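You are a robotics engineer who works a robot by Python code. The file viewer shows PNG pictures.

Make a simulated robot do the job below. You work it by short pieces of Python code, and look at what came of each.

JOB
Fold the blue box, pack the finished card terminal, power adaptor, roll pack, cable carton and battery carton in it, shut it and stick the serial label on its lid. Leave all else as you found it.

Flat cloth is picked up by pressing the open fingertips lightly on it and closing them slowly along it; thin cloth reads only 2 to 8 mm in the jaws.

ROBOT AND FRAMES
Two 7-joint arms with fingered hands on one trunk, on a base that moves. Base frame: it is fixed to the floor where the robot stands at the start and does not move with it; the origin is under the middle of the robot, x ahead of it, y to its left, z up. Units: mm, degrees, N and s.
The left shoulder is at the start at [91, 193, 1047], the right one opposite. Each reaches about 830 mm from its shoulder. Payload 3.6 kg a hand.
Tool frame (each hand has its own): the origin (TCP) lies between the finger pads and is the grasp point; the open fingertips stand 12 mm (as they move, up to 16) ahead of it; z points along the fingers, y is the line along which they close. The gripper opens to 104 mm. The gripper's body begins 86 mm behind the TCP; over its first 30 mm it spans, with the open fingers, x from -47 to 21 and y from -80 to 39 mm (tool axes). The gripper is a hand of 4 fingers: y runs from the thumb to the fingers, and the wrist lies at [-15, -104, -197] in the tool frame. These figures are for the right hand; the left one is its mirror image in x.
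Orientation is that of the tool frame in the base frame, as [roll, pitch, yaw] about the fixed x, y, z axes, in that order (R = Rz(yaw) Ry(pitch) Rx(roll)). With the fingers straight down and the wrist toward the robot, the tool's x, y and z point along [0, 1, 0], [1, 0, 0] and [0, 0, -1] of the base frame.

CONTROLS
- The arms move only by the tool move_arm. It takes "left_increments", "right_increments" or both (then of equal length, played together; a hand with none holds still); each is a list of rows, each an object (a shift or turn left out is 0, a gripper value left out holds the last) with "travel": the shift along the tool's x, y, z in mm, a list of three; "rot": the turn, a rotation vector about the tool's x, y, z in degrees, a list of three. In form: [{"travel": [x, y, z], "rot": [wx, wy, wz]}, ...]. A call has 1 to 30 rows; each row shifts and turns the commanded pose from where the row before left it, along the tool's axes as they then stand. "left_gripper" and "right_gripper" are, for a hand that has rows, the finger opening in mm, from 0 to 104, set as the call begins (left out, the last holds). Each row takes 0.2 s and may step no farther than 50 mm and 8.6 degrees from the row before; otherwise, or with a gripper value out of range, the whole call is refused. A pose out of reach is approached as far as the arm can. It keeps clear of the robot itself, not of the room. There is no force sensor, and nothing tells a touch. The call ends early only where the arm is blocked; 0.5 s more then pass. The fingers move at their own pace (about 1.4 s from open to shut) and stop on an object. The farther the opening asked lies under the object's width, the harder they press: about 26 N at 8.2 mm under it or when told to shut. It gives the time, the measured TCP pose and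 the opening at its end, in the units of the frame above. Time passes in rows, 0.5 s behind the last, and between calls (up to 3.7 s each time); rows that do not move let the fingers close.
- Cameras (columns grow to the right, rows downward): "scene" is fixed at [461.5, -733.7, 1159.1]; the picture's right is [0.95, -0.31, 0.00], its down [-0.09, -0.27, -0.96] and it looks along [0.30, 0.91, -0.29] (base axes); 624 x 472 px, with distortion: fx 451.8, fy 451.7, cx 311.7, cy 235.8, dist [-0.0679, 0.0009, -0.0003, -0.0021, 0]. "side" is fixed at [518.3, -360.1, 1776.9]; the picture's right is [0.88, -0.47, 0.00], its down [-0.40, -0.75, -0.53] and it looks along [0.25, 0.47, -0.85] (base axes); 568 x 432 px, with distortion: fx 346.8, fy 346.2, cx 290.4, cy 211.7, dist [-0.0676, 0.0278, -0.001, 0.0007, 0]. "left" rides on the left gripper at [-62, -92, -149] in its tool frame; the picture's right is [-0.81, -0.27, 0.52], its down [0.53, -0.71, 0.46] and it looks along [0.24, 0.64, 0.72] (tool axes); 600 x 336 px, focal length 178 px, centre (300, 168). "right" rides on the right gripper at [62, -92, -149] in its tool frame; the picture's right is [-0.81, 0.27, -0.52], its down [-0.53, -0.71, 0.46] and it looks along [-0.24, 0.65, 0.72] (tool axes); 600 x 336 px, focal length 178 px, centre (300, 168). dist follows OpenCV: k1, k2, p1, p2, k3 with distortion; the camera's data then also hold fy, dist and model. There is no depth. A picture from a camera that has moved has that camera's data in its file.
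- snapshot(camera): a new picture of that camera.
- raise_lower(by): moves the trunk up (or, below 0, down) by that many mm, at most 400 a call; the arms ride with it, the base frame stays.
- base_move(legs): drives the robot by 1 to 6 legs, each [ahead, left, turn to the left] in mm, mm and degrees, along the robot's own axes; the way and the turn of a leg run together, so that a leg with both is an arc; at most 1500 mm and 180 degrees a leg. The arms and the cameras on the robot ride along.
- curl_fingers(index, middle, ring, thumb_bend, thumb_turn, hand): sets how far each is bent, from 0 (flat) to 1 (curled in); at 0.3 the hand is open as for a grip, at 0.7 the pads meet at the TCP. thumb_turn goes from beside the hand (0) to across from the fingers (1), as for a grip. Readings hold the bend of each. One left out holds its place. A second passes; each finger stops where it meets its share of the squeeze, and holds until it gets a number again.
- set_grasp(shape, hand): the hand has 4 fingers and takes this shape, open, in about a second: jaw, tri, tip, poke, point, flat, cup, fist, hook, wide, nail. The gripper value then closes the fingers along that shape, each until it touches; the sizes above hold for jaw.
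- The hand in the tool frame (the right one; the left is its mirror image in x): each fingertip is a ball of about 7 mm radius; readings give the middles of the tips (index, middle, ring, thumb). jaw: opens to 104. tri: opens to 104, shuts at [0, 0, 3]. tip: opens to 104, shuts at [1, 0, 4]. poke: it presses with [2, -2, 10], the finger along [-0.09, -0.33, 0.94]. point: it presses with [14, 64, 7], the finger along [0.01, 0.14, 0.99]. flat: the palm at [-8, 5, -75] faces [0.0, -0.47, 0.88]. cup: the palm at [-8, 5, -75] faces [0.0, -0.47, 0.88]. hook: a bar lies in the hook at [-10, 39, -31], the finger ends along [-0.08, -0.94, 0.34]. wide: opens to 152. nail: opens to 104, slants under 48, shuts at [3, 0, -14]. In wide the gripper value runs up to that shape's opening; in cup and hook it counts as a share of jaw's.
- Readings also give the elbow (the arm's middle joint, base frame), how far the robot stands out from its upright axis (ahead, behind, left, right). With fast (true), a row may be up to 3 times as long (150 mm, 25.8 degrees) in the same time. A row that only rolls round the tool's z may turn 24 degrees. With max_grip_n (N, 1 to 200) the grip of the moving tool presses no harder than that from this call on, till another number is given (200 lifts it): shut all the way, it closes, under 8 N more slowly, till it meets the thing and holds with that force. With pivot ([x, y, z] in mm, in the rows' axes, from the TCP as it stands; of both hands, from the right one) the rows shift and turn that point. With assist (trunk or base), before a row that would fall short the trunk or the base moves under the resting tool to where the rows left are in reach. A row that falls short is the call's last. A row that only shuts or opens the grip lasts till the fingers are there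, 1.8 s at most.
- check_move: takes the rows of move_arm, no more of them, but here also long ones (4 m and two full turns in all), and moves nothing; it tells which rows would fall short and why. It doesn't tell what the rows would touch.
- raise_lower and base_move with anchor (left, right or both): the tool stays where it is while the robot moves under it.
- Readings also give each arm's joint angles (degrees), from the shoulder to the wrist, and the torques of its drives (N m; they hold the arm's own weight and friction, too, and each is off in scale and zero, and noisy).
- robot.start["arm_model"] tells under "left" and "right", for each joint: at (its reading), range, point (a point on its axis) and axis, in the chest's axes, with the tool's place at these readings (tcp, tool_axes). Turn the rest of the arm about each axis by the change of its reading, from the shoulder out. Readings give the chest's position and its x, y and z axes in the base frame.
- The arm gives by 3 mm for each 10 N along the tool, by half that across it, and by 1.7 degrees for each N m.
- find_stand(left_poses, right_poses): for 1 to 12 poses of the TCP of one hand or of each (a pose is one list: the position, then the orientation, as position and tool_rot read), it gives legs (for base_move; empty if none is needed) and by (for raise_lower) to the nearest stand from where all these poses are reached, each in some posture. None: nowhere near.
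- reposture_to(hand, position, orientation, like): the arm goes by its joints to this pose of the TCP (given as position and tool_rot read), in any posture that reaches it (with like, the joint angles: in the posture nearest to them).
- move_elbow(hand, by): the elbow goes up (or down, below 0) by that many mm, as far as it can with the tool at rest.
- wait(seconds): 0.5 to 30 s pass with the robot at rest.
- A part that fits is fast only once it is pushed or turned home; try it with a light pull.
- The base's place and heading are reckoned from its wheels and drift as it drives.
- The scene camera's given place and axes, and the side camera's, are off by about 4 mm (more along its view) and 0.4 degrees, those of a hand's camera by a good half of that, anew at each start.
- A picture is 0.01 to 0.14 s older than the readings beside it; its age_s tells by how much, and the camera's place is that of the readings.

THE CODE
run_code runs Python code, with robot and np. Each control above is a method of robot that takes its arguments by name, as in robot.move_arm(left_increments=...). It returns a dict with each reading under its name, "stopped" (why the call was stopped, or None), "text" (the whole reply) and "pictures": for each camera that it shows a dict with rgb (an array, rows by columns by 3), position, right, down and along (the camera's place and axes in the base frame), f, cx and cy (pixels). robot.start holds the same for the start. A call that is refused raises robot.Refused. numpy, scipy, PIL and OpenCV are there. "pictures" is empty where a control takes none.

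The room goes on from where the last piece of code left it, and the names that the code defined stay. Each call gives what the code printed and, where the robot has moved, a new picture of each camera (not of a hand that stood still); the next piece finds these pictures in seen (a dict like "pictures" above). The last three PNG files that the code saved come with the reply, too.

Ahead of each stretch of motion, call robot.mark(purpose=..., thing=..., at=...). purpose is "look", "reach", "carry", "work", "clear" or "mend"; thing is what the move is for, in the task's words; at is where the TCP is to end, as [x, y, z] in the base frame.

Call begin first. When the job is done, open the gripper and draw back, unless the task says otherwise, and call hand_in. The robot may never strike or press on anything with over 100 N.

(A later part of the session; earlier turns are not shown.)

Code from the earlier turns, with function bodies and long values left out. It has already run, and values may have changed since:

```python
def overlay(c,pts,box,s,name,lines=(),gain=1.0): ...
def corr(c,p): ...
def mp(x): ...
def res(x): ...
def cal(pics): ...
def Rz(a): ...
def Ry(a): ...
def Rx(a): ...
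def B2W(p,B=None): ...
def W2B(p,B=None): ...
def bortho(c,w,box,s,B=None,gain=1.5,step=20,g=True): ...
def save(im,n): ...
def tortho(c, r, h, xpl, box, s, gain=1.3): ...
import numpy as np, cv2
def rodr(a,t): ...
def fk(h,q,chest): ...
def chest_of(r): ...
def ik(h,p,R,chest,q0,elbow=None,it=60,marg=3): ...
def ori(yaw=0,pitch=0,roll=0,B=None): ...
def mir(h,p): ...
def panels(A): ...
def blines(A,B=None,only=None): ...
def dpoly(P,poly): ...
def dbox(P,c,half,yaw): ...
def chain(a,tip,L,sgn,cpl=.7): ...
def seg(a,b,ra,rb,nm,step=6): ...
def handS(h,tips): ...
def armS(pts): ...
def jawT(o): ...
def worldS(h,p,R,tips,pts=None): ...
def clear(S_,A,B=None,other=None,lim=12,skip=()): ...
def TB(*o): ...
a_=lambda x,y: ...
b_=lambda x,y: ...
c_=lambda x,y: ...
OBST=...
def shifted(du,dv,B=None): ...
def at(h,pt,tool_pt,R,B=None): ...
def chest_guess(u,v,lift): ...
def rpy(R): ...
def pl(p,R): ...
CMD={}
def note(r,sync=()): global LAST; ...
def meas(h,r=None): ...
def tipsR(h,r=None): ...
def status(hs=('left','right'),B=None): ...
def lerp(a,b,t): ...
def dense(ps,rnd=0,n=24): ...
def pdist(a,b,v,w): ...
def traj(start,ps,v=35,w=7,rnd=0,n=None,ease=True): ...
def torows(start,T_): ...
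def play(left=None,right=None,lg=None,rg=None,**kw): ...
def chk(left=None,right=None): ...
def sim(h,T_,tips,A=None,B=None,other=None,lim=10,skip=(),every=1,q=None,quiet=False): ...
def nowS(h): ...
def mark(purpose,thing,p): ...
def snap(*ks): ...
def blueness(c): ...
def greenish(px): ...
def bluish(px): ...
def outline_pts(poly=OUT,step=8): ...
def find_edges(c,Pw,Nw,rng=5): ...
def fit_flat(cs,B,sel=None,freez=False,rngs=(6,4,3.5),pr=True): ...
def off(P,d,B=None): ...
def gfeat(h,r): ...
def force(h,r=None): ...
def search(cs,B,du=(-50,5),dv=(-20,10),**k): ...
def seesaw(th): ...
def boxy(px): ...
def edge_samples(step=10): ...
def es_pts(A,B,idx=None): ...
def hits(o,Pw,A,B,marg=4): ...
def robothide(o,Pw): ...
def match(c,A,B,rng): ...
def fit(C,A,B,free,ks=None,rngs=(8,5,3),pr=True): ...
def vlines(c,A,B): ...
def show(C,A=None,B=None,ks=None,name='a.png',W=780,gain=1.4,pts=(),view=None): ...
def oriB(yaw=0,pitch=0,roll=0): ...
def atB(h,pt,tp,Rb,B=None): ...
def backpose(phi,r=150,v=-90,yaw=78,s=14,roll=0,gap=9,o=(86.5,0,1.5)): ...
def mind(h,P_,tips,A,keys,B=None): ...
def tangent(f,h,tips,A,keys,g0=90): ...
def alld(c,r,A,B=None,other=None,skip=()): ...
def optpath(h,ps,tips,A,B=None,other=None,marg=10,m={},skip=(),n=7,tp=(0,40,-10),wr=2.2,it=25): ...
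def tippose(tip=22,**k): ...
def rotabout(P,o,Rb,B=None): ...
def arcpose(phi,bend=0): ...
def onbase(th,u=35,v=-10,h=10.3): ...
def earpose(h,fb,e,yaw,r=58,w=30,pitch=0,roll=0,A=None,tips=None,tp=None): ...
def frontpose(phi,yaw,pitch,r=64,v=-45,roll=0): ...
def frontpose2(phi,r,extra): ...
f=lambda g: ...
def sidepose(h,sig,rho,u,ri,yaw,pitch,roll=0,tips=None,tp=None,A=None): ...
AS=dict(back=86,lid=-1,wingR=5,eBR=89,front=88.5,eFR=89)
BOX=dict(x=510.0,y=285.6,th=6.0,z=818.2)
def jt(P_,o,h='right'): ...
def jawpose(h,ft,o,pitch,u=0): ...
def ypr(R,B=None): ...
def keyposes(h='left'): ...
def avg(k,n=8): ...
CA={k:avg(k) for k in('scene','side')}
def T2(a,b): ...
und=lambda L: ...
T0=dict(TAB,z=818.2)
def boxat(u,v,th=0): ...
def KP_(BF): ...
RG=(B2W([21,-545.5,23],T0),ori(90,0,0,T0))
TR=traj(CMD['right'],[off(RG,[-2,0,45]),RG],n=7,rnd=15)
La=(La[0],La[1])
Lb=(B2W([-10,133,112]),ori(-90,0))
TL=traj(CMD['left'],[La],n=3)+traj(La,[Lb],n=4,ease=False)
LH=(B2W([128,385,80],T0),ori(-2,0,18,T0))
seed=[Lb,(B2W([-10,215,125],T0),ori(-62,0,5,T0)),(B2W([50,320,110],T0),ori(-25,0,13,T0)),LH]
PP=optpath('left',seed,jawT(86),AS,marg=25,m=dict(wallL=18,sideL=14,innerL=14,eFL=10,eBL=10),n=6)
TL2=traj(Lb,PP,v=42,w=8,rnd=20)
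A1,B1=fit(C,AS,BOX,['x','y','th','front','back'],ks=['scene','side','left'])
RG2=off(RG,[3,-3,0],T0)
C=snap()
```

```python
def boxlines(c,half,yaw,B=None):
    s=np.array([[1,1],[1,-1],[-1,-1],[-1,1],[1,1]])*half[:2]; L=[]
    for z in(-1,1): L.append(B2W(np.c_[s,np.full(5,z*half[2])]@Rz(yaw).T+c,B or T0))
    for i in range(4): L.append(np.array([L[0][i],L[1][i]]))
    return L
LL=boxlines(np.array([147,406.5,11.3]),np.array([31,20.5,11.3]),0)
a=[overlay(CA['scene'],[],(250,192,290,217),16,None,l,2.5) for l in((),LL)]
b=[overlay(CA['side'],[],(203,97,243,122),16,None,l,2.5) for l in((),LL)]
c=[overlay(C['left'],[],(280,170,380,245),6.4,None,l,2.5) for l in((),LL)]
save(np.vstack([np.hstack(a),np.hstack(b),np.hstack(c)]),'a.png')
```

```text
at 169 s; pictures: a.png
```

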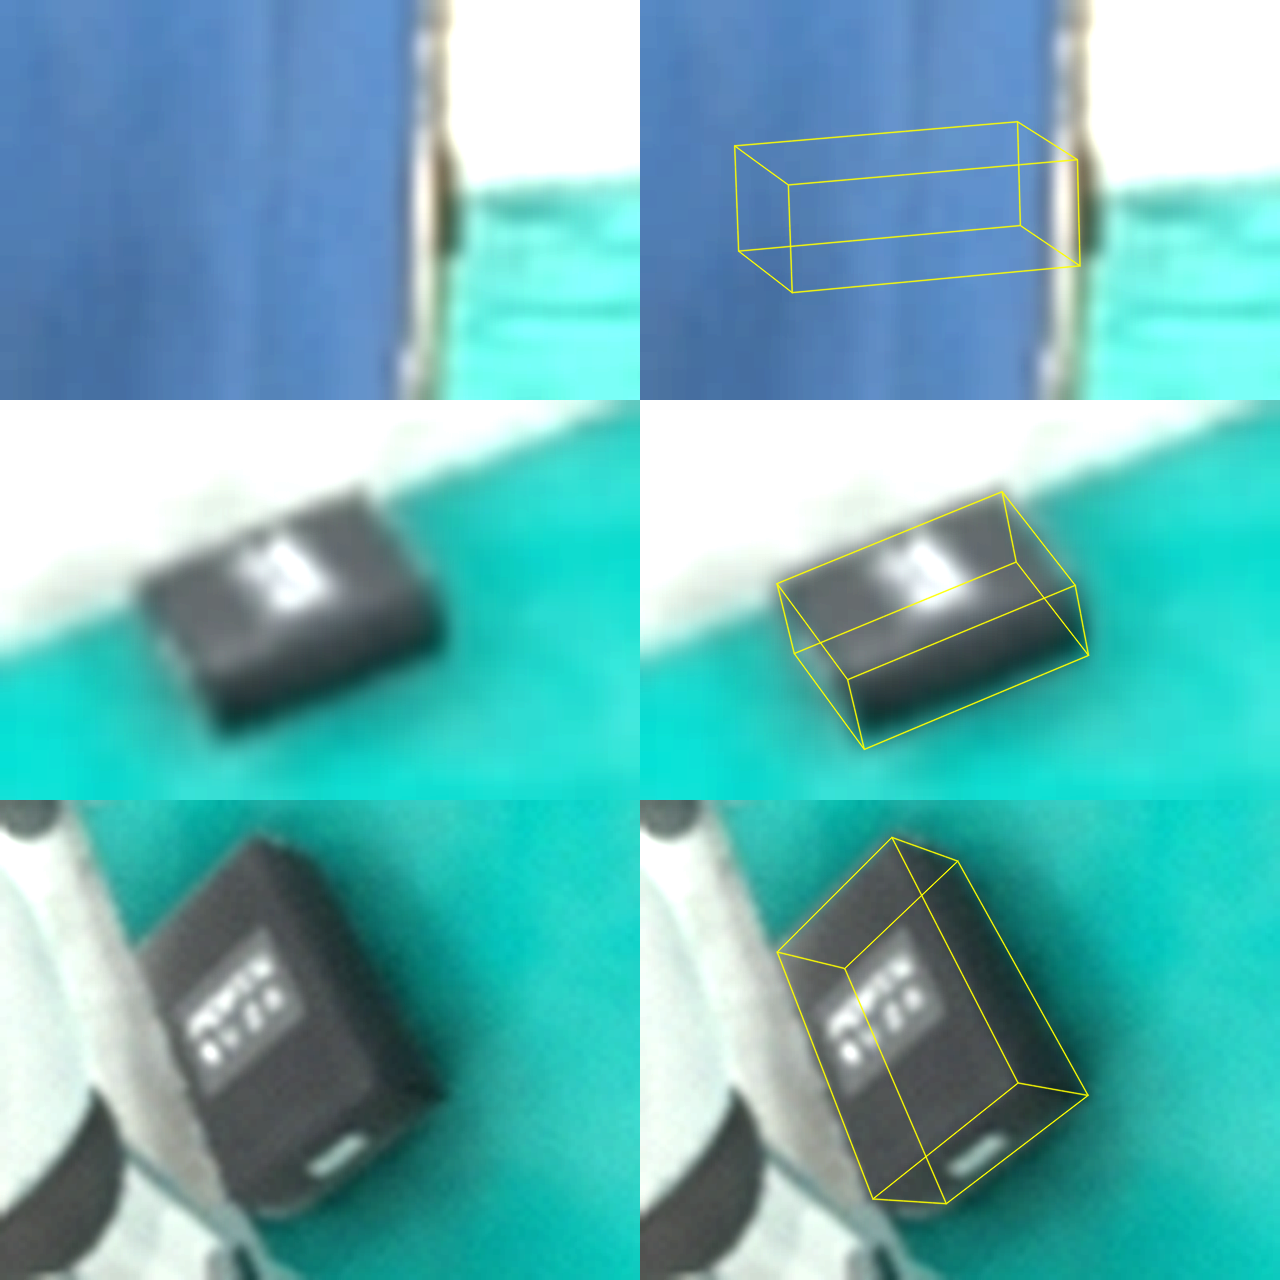

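```python
HELD={}
if 'handS0' not in globals(): handS0=handS
def handS(h,tips):
    c,r,n=handS0(h,tips)
    if HELD.get(h) is not None:
        c2,r2=HELD[h]; c=np.vstack([c,c2]); r=np.r_[r,r2]; n=np.r_[n,['held']*len(r2)]
    return c,r,n
def hold(h,c,half,yaw,rr=5,step=14):
    """object given in T0 frame, now in the hand"""
    p,R=meas(h); half=np.array(half,float); g=[np.linspace(-a+rr,a-rr,max(2,int(2*(a-rr)/step)+2)) for a in half]
    P=np.array([[x,y,z] for x in g[0] for y in g[1] for z in(g[2][0],g[2][-1]) if x in(g[0][0],g[0][-1]) or y in(g[1][0],g[1][-1]) or z==g[2][0]])
    P=np.repeat(P,2,axis=0)
    HELD[h]=((B2W(P@Rz(yaw).T+c,T0)-p)@R,np.full(len(P),float(rr)))
    OBJ[h]=(R.T@(B2W(c,T0)-p),R.T@Rz(T0['th']+yaw),half)
OBJ={}
def objlines(h,pose=None):
    p,R=pose or meas(h); c,Ro,half=OBJ[h]
    return [(L@Ro.T+c)@R.T+p for L in boxlines(np.zeros(3),half,0,dict(x=0,y=0,z=0,th=0))]
hold('right',np.array([24,-547.3,21]),(99,42,21),0)
del OBST['terminal']; OBST['adaptor']=((146,406.5,10.2),(31.5,21,12),0)
overlay(C['right'],[],(130,100,430,336),4,'a.png',objlines('right'),1.2)
RU=off(CMD['right'],[-8,-2,62],T0); RH=(B2W([-21,2,122]),ori(0,0))
seed=[RU,(B2W([-30,-450,125],T0),ori(65,0,0,T0)),(B2W([-60,-240,125],T0),ori(25,0,0,T0)),RH]
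PP=optpath('right',seed,jawT(80),AS,marg=22,m=dict(sideR=14,innerR=14,front=14,eFR=12,eBR=12,sideL=10,innerL=10,eFL=10,eBL=10),n=6,tp=(0,0,0))
TR=traj(CMD['right'],[off(CMD['right'],[0,0,20])],n=2,ease=False); TR=[off(CMD['right'],[0,0,6]),off(CMD['right'],[0,0,22])]
TR+=traj(TR[-1],[RU]+PP,v=38,w=7,rnd=25)
for p in TR: print(np.round(W2B(p[0],T0)),ypr(p[1],T0))
sim('right',TR,jawT(80),AS,lim=20)
LG=(B2W([148,394.5,17.4],T0),ori(0,0,13,T0))
TL=traj(CMD['left'],[off(LG,[-2,-4,38],T0),LG],n=9,rnd=15)
sim('left',TL[3:],jawT(88),None,lim=25)
chk(TL,TR)
```

```text
[  24. -548.   29.] [90. -0.  0.]
[  24. -548.   45.] [90. -0.  0.]
[  20. -549.   63.] [90. -0.  0.]
[  12. -536.   92.] [85.  0. -1.]
[   5. -515.  104.] [78.  1. -2.]
[  -0. -492.  114.] [71.  1. -3.]
[  -6. -458.  120.] [64.  2. -3.]
[ -10. -421.  124.] [58.  2. -3.]
[ -14. -383.  126.] [52.  2. -3.]
[ -17. -346.  127.] [46.  2. -3.]
[ -20. -308.  128.] [40.  2. -3.]
[ -23. -270.  127.] [35.  2. -2.]
[ -25. -233.  127.] [30.  2. -2.]
[ -27. -195.  126.] [25.  2. -2.]
[ -29. -157.  125.] [20.  1. -1.]
[ -30. -119.  124.] [15.  1. -1.]
[-32. -82. 123.] [10.  1. -0.]
[-33. -44. 122.] [ 5.  0. -0.]
[-34. -31. 122.] [ 3. -0.  0.]
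0 e0 [  59   44   -2   45   69 -107 -113] table/held:6 printer/ring1:16
1 e0 [  59   44    2   48   67 -110 -111] printer/ring2:17
2 e0 [  58   46    2   52   70 -112 -108] printer/ring2:18
3 e0 [  51   47    7   66   76 -112  -96] 
4 e0 [  43   44   16   78   76 -111  -85] printer/held:19
5 e0 [  37   43   20   89   77 -108  -74] label/held:19 printer/held:20
6 e0 [  32   40   22  101   76 -103  -62] 
7 e0 [ 28  38  21 111  73 -99 -50] 
8 e0 [ 25  36  19 120  68 -96 -38] 
9 e0 [ 24  34  14 127  61 -94 -27] 
10 e0 [ 25  32   8 133  53 -93 -16] 
11 e0 [ 27  30  -1 137  44 -94  -5] 
12 e0 [ 30  27 -10 140  33 -96   5] front/held:17 sideR/held:17 innerR/held:18 eFR/held:19
13 e0 [  33   22  -20  140   23 -100   14] front/held:16 sideR/held:18 innerR/held:18
14 e0 [  36   17  -29  139   12 -104   20] front/held:17 innerR/held:19 sideR/held:19
15 e0 [  38   10  -37  136    2 -108   26] innerR/held:19 sideR/held:19 front/held:19
16 e0 [  39    3  -43  132   -8 -111   30] innerR/held:18 sideR/held:18
17 e0 [  40   -4  -47  126  -16 -112   35] 
18 e0 [  39   -7  -48  124  -19 -112   35] 
0 e0 [ 46  38   3  78  29 -67 -15] adaptor/index3:24
1 e0 [ 46  37   3  76  29 -66 -15] adaptor/index3:19
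2 e0 [ 46  37   3  75  29 -64 -15] adaptor/index3:15
3 e0 [ 46  37   2  73  29 -62 -16] adaptor/thumb3:12 table/index3:17
4 e0 [ 46  36   2  72  29 -61 -16] table/index3:8 adaptor/thumb3:11
5 e0 [ 46  36   2  71  29 -60 -16] table/index3:5 adaptor/thumb3:11
left check: every row is in reach
left fingertips at the last pose, as now bent (base frame): [[822.0, 706.0, 828.0], [821.0, 723.0, 832.0], [820.0, 738.0, 839.0], [719.0, 704.0, 830.0]]
right check: every row is in reach
right fingertips at the last pose, as now bent (base frame): [[666.0, 282.0, 934.0], [668.0, 265.0, 934.0], [671.0, 248.0, 938.0], [574.0, 265.0, 936.0]]
at 169 s; pictures: scene, side, a.png
```

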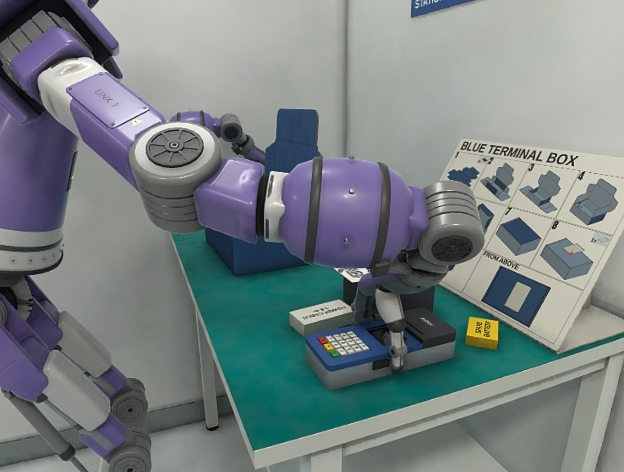

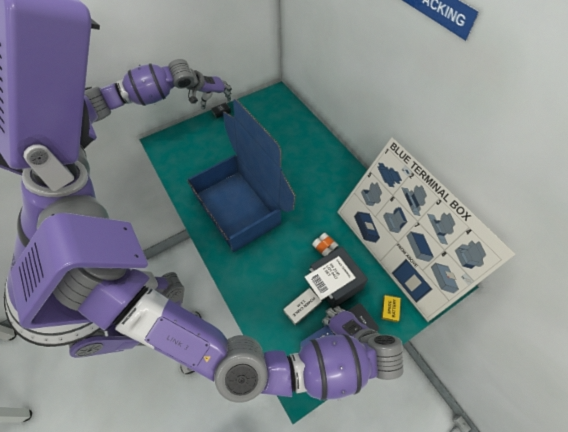

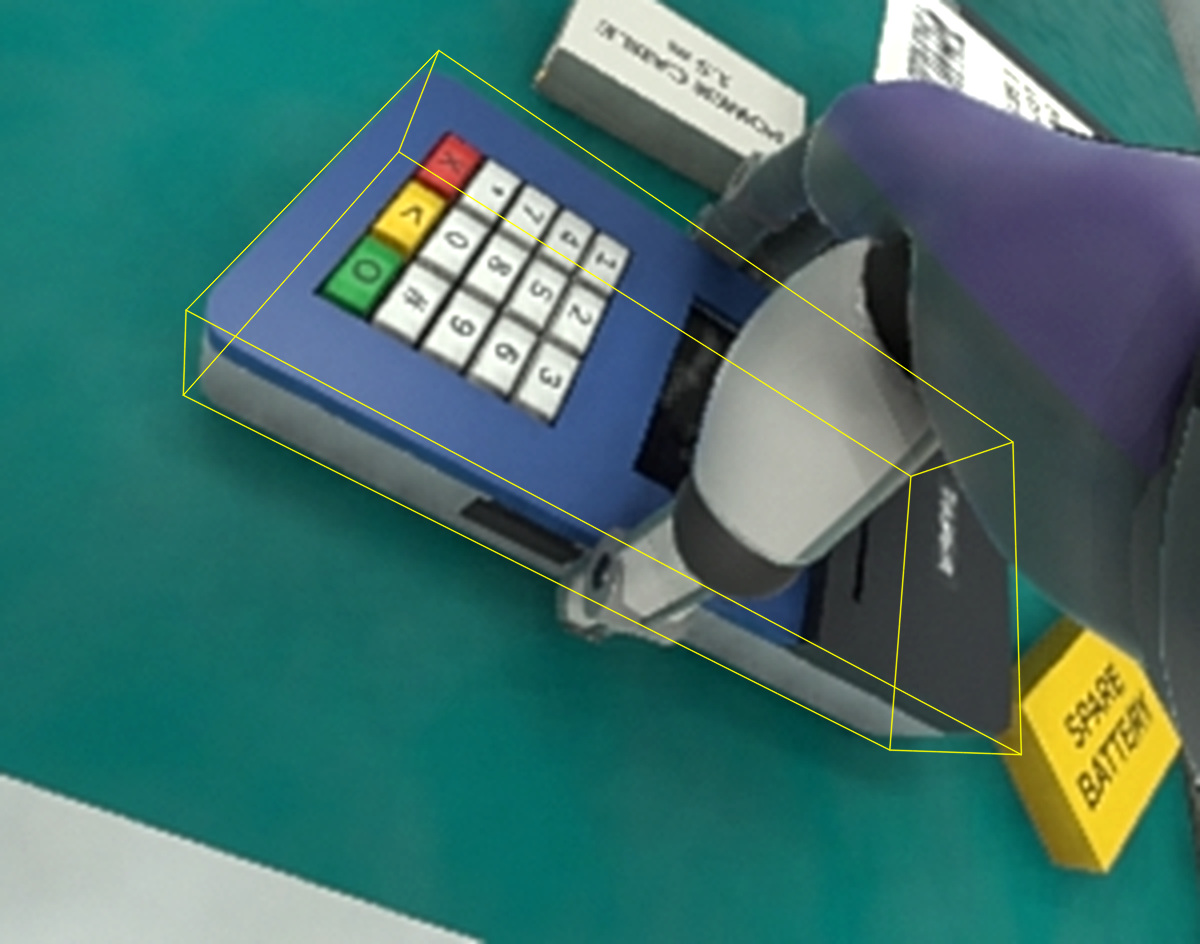

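```python
TL=traj(CMD['left'],[off(LG,[-2,-4,38],T0),LG],n=6,rnd=15)
TRa=[TR[0],TR[1],TR[2],lerp(TR[2],TR[3],.6),TR[3]]
mark('carry','card terminal',RH)
play(left=TL,right=TRa); status(B=T0)
C=snap()
save(np.hstack([overlay(C['right'],[],(130,100,430,336),3,None,objlines('right'),1.2),overlay(C['scene'],[],(260,200,480,377),4,None,objlines('right'),1.3)]),'a.png')
overlay(C['left'],[],(200,100,400,300),4,'b.png',LL,1.8)
```

```text
left tcp [146.  397.3  15.8] meas-cmd [-2.   2.8 -1.6] rot [ 0.1  0.1 -0.2] jaw open 88.5 bend [0.36, 0.36, 0.36, 0.36, 0.98]
   tips [[197.4, 392.6, 10.1], [196.8, 408.3, 14.6], [196.6, 424.4, 21.7], [93.8, 397.7, 12.8]] tool [[5.7, 51.4, 4.4], [-10.6, 50.8, 3.6], [-27.9, 50.5, 0.3], [0.5, -52.2, 3.1]]
   q [ 50  52 -24  71  43 -50   0] tq [12.08, 9.55, 6.8, 3.18, -0.03, 0.68, 0.33] elbow [-246.6  339.3  239.7]
right tcp [   8.4 -533.7   90.7] meas-cmd [-3.4  2.3 -1.5] rot [-0.1  0.1 -0.1] jaw open 76.7 bend [0.41, 0.41, 0.41, 0.42, 0.98]
   tips [[6.4, -489.0, 85.4], [23.2, -489.3, 87.5], [40.4, -489.4, 91.4], [3.2, -581.1, 87.6]] tool [[5.8, 44.3, 5.4], [-10.9, 45.5, 3.5], [-28.1, 46.8, -0.1], [1.1, -47.7, 2.9]]
   q [ 50  60 -13  68  96 -98 -94] tq [10.52, 11.56, 6.79, 1.98, 0.91, -0.39, -0.07] elbow [-264.1 -549.7  277.4]
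t 170.8 chest [-381.5  -90.3  414.8] bow 22.5 base [244.3, 180.4, 4.1]
at 171 s; pictures: scene, right, left, side, a.png, b.png
```

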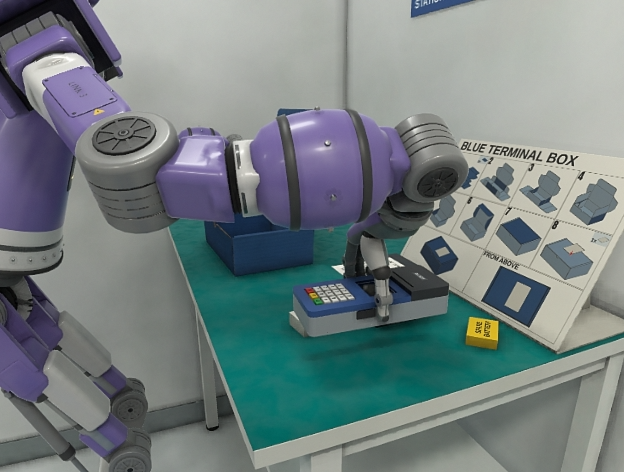

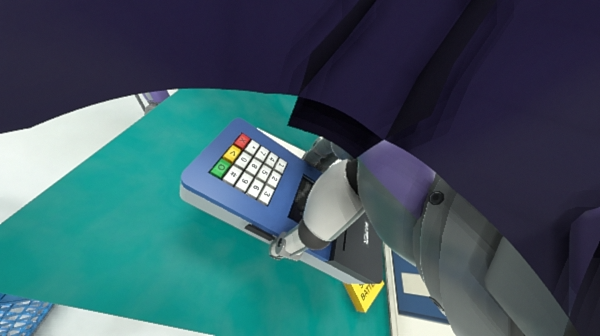

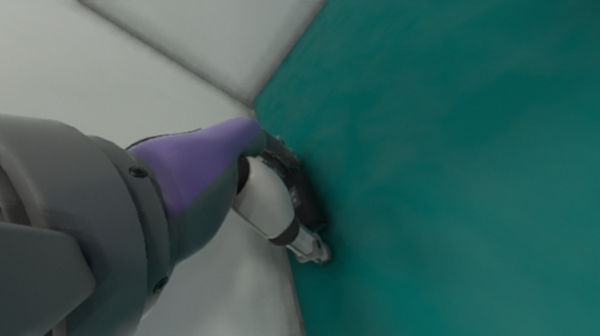

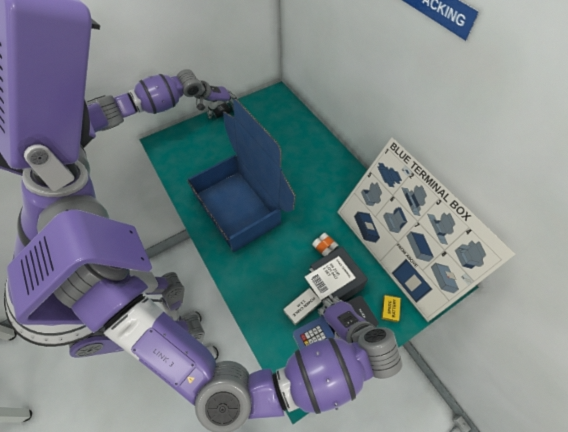

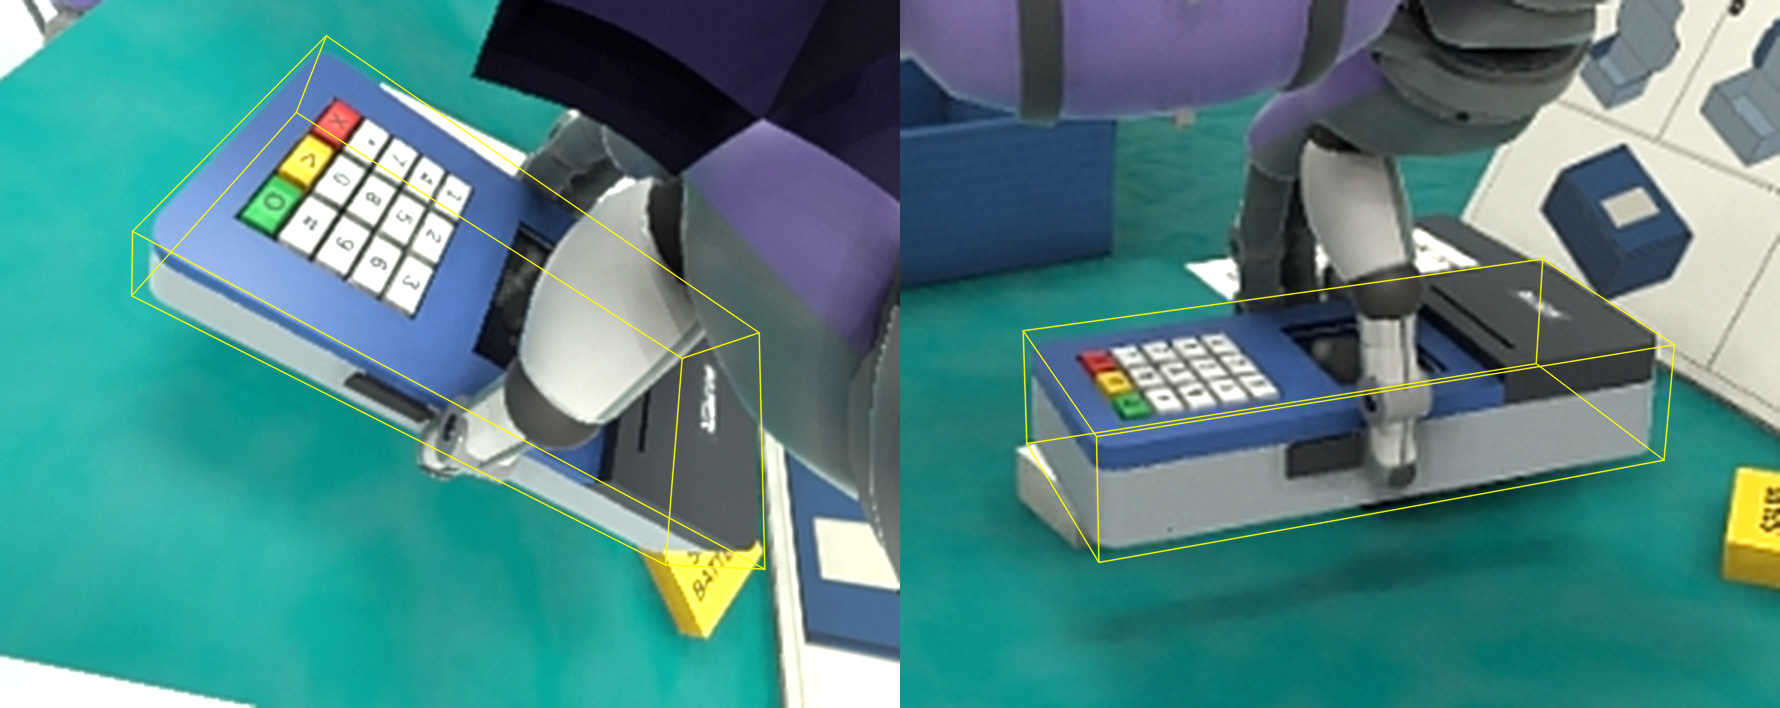

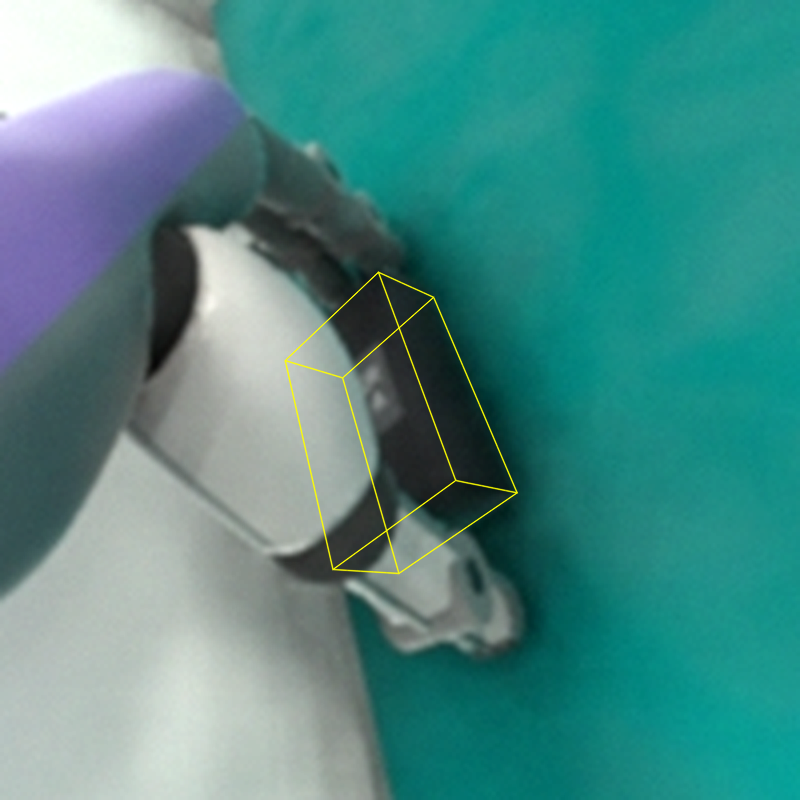

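```python
p,R=meas('right'); hd=np.degrees(np.arctan2(R[1,1],R[0,1]))
BT=dict(x=p[0],y=p[1],th=hd-90,z=p[2]-22.1)
save(bortho(C['right'],35,(-110,110,-60,60),6,BT,1.0,step=10),'a.png')
```

```text
at 171 s; pictures: a.png
```

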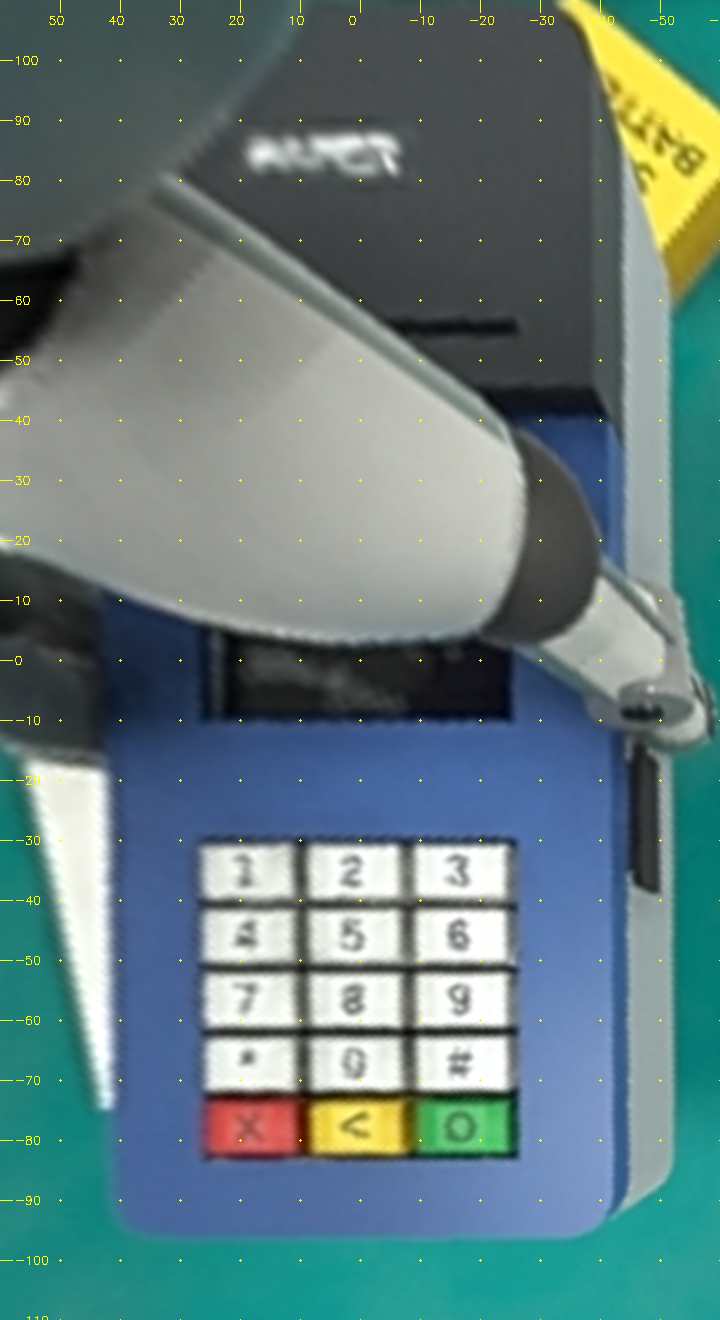

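```python
OBJ['right']=(np.array([-3,0,1.1]),OBJ['right'][1],OBJ['right'][2])
TRb=traj(CMD['right'],PP[1:] if np.linalg.norm(PP[0][0]-CMD['right'][0])<12 else PP,v=38,w=7,rnd=25)
print([np.round(W2B(p[0],T0)).tolist() for p in TRb[:4]])
mark('carry','card terminal',RH)
play(left=[CMD['left']],right=TRb,lg=0); status()
C=snap(); A1,B1=fit(C,AS,BOX,['x','y','th','front','back'],ks=['scene','side','right']); fit(C,AS,BOX,['x','y','th'],ks=['right'])
show(C,A1,B1,view=dict(right=(0,0,600,336),scene=(150,70,460,340),side=(130,70,400,330)))
```

```text
[[9.0, -526.0, 98.0], [3.0, -506.0, 109.0], [-3.0, -479.0, 117.0], [-8.0, -444.0, 122.0]]
left tcp [180.1 420.6  16. ] meas-cmd [-1.9  3.  -1.4] rot [ 0.1  0.1 -0.2] jaw open 52.2 bend [0.49, 0.49, 0.49, 0.52, 0.99]
   tips [[214.5, 413.5, 10.8], [215.5, 431.1, 14.6], [216.0, 444.7, 21.7], [142.9, 423.1, 12.7]] tool [[6.3, 34.7, 3.8], [-11.7, 34.8, 4.1], [-26.6, 34.6, 0.3], [0.3, -37.3, 3.4]]
   q [ 50  52 -24  71  43 -50   0] tq [11.73, 9.17, 6.37, 2.62, 0.05, 0.63, 0.28] elbow [-246.6  339.3  239.7]
right tcp [-23.3   5.4 119. ] meas-cmd [-2.3  3.4 -3. ] rot [-0.1  0.  -0.3] jaw open 76.6 bend [0.41, 0.41, 0.41, 0.42, 0.99]
   tips [[21.0, 11.0, 113.6], [22.2, -5.7, 115.5], [22.7, -23.0, 117.5], [-71.3, 5.0, 116.0]] tool [[5.8, 44.3, 5.4], [-10.9, 45.5, 3.5], [-28.2, 46.1, 1.5], [-0.6, -48.0, 3.0]]
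   q [  48    0  -56  123   -9 -115   49] tq [9.16, -6.22, 3.25, 3.73, -0.82, 0.49, 0.02] elbow [-209.5 -260.   132.4]
t 174.5 chest [-381.6  -90.1  414.5] bow 22.6 base [244.2, 180.4, 4.1]
x=643.9(0.2) y=269.1(0.3) th=6.9(0.1) front=89.2(0.3) back=86.7(0.1) n [298, 285, 139] med 0.74
x=651.2(0.2) y=270.7(0.3) th=7.5(0.1) n [157] med 0.88
at 174 s; pictures: scene, right, left, side, a.png
```

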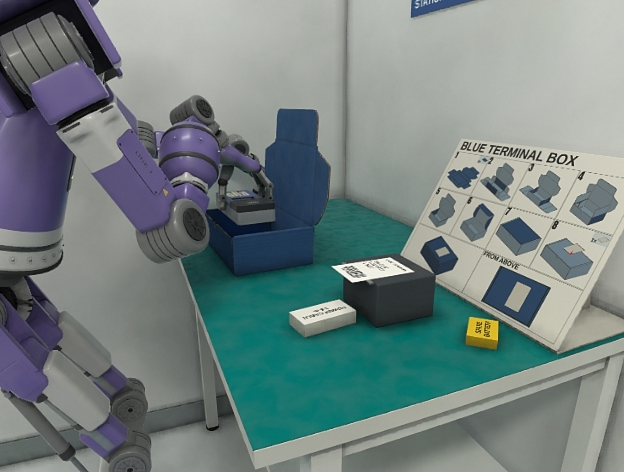

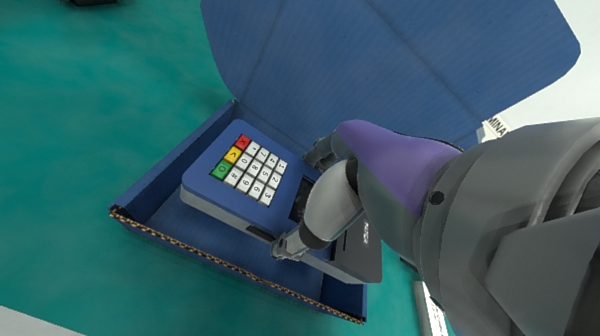

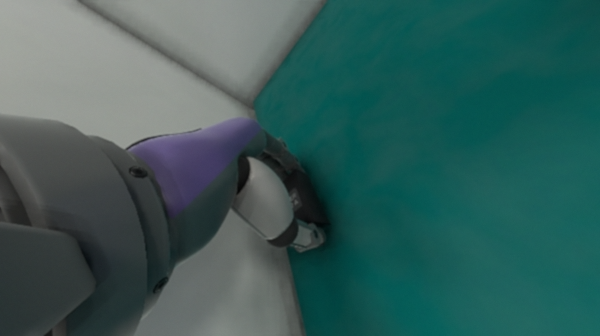

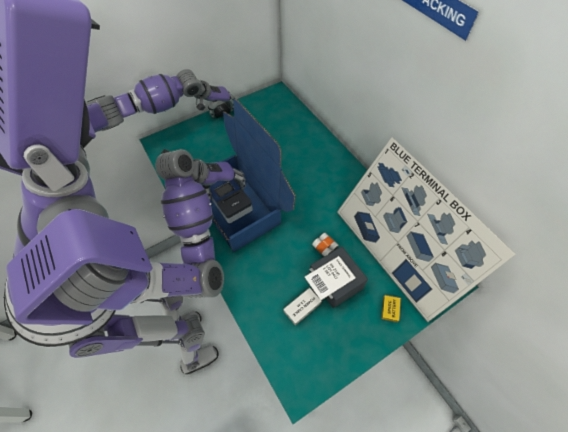

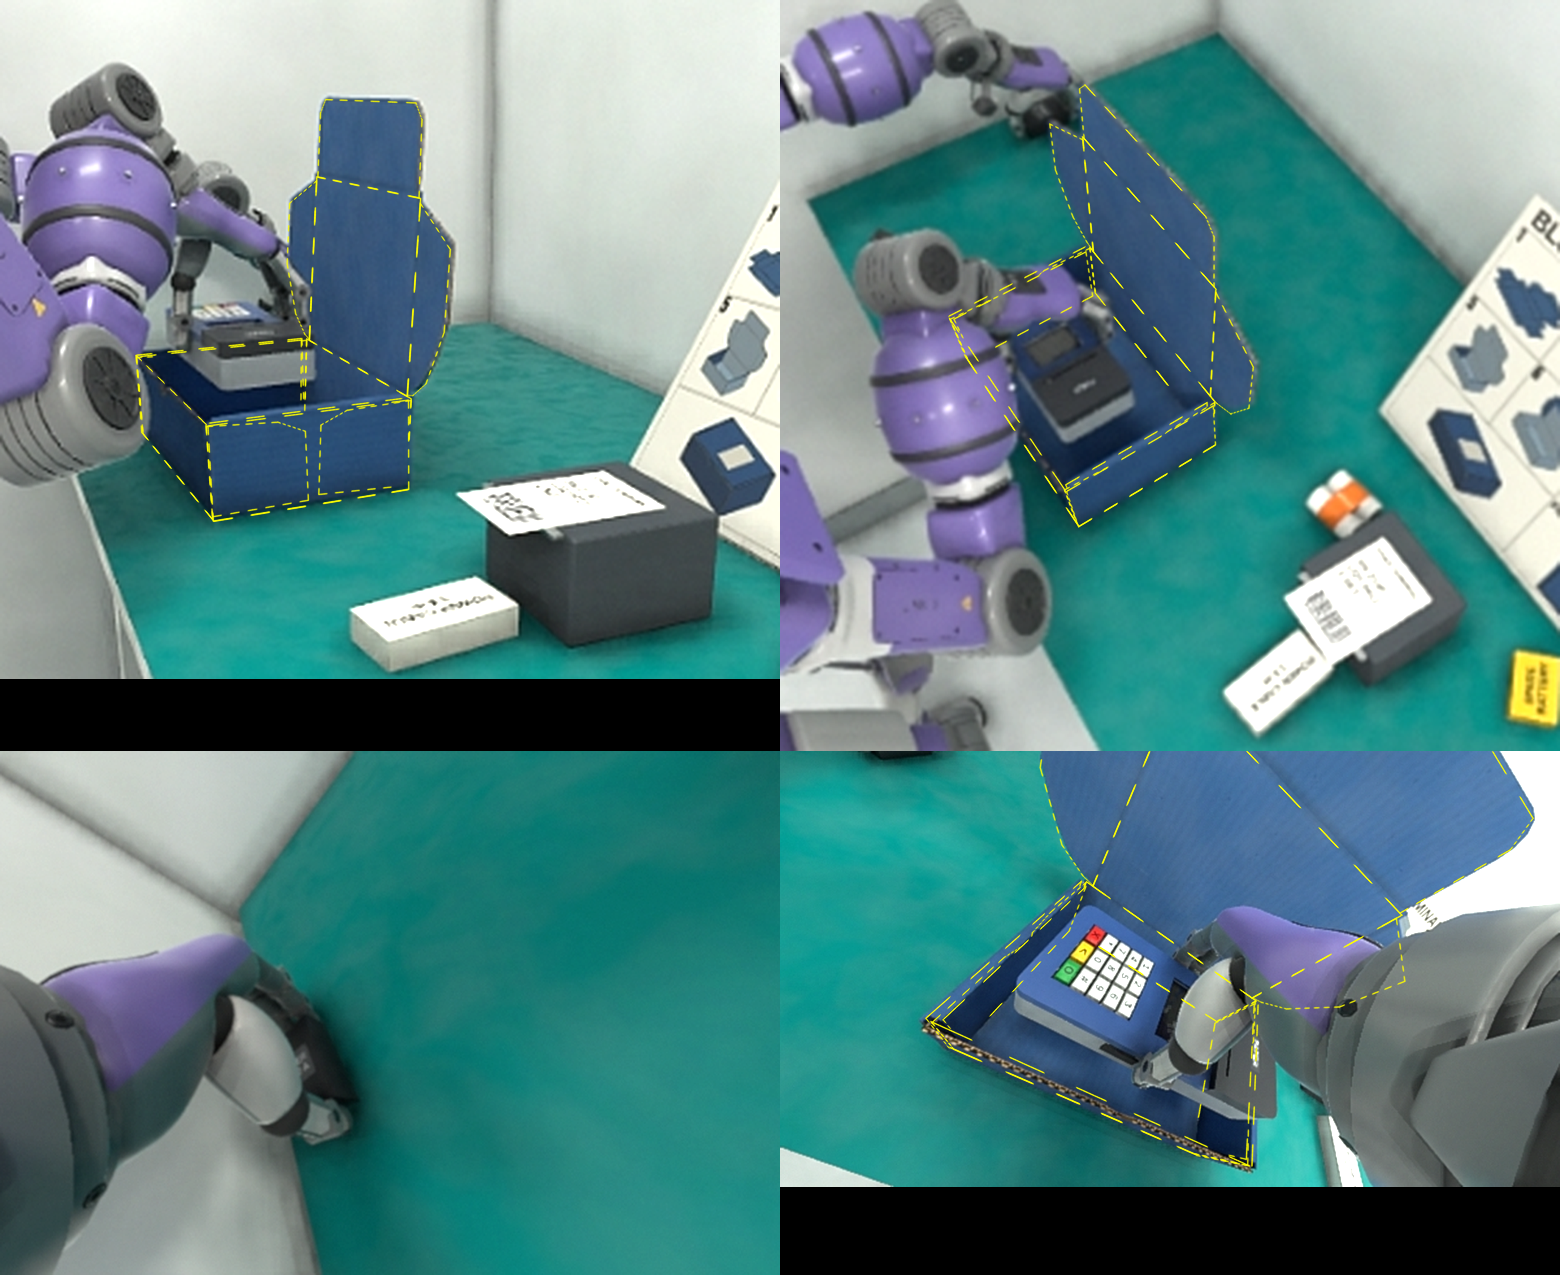

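```python
BOX.update(B1)
save(np.hstack([bortho(C['right'],82.5,(-110,110,-150,150),3,BOX,1.5),bortho(C['right'],3,(-110,110,-150,150),3,BOX,2.0)]),'a.png')
overlay(C['right'],[],(100,80,300,260),6,'b.png',(),2.0)
RP=(B2W([-19,-0.5,26.5]),ori(0.2,0))
TR=traj(CMD['right'],[off(RP,[0,0,85]),off(RP,[0,0,14])],n=5,ease=False)+[off(RP,[0,0,6]),off(RP,[0,0,1.5]),RP]
sim('right',TR,jawT(80),AS,lim=20)
```

```text
0 e0 [  39   -4  -49  123  -18 -109   37] 
1 e0 [  37   -3  -49  121  -18 -106   39] front/thumb3:14
2 e0 [  36   -2  -50  120  -18 -103   40] front/thumb2:7
3 e0 [  35   -1  -50  118  -18 -100   41] front/thumb2:4
4 e0 [ 33   0 -50 116 -19 -97  42] front/thumb2:3 base/held:15 table/held:18
5 e0 [ 33   1 -51 116 -19 -96  43] front/thumb2:3 base/held:7 table/held:10
6 e0 [ 33   1 -51 115 -19 -95  43] base/held:3 front/thumb2:3 table/held:5
7 e0 [ 33   1 -51 115 -19 -95  43] base/held:1 front/thumb2:3 table/held:4
at 174 s; pictures: a.png, b.png
```

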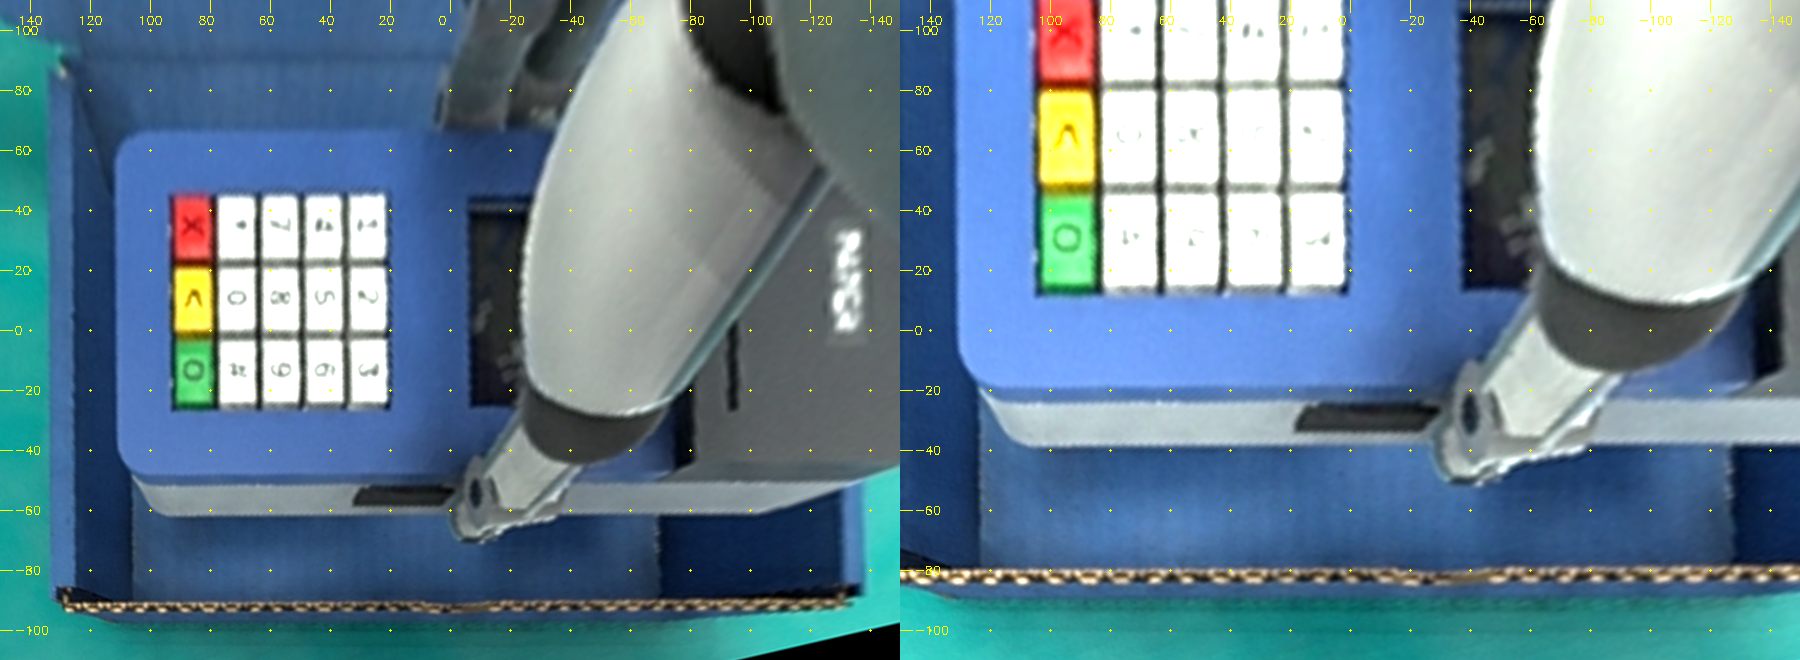

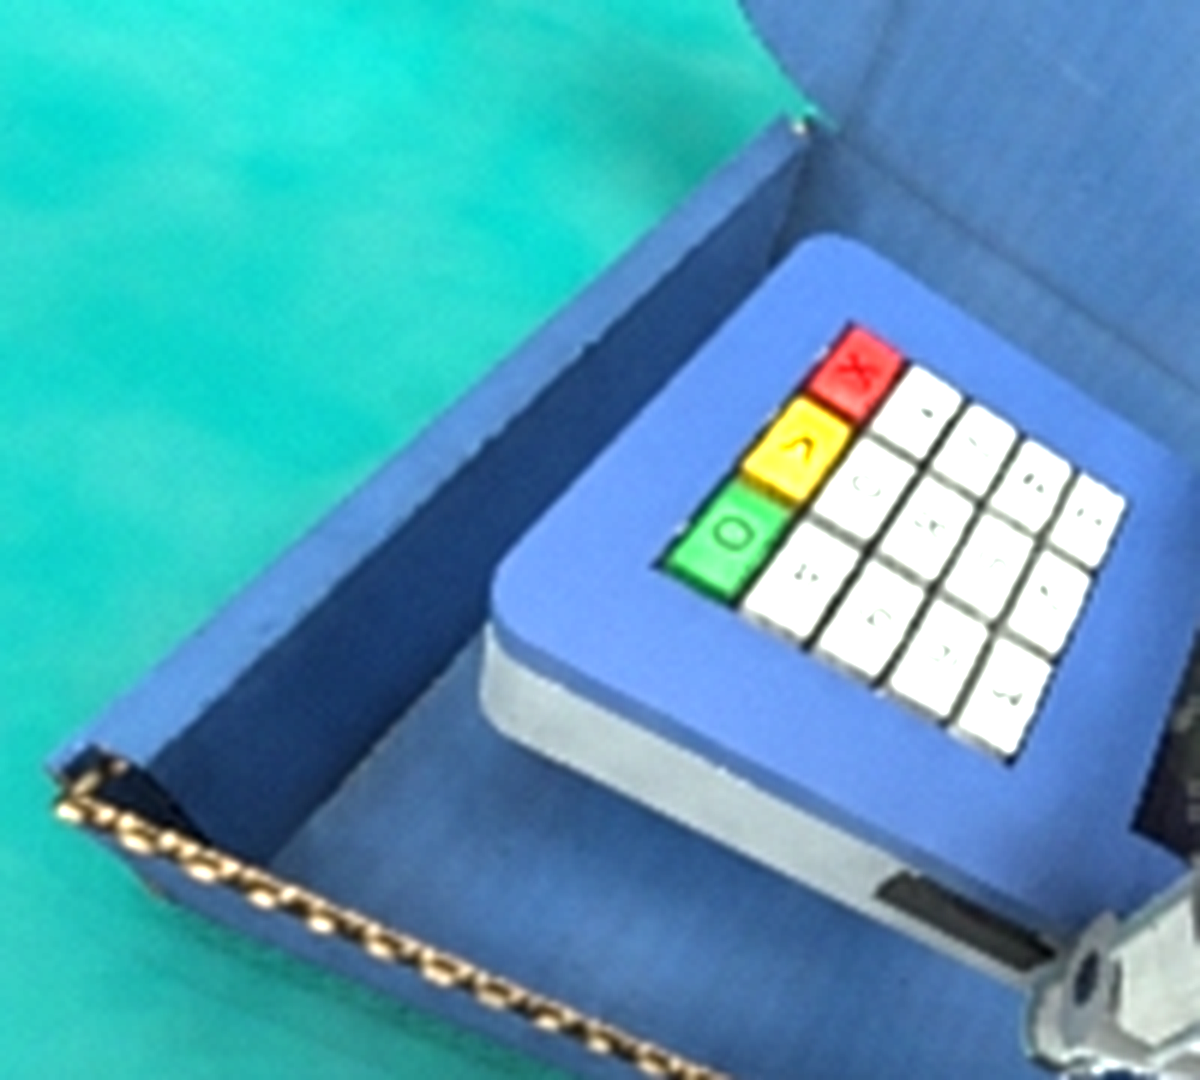

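```python
RP=(B2W([-20.2,-1.9,26]),ori(0.5,0))
TR=traj(CMD['right'],[off(RP,[0,0,85]),off(RP,[0,0,14])],n=5,ease=False)+[off(RP,[0,0,6]),off(RP,[0,0,1.5]),RP]
mark('carry','card terminal',RP)
play(right=TR); status(('right',)); print(force('right'))
C=snap(); A1,B1=fit(C,AS,BOX,['x','y','th','front','back'],ks=['scene','side'])
save(np.hstack([bortho(C['right'],38,(-110,110,-150,150),3,BOX,1.5),overlay(C['right'],[],(100,60,430,336),660/276,None,(),1.5)[:660]]),'a.png')
```

```text
right tcp [-21.6   1.8  24.7] meas-cmd [-1.4  3.7 -1.3] rot [-0.3 -0.1 -0.4] jaw open 76.0 bend [0.41, 0.41, 0.41, 0.42, 0.99]
   tips [[22.7, 7.6, 19.3], [23.9, -9.0, 21.3], [23.5, -25.2, 23.4], [-69.7, 2.0, 22.2]] tool [[5.8, 44.3, 5.4], [-10.9, 45.5, 3.5], [-27.1, 45.1, 1.5], [0.4, -48.1, 2.4]]
   q [ 40   6 -58 115 -13 -98  53] tq [6.98, -4.46, 2.52, 3.98, -0.8, 0.61, 0.08] elbow [-256.1 -294.4  111.3]
t 176.2 chest [-381.6  -90.   414.6] bow 22.6 base [244.2, 180.4, 4.1]
[-2.3 -0.3  2.7]
x=644.4(0.3) y=270.1(0.5) th=7.0(0.1) front=88.3(1.0) back=86.7(0.1) n [305, 329] med 0.69
at 176 s; pictures: scene, right, side, a.png
```

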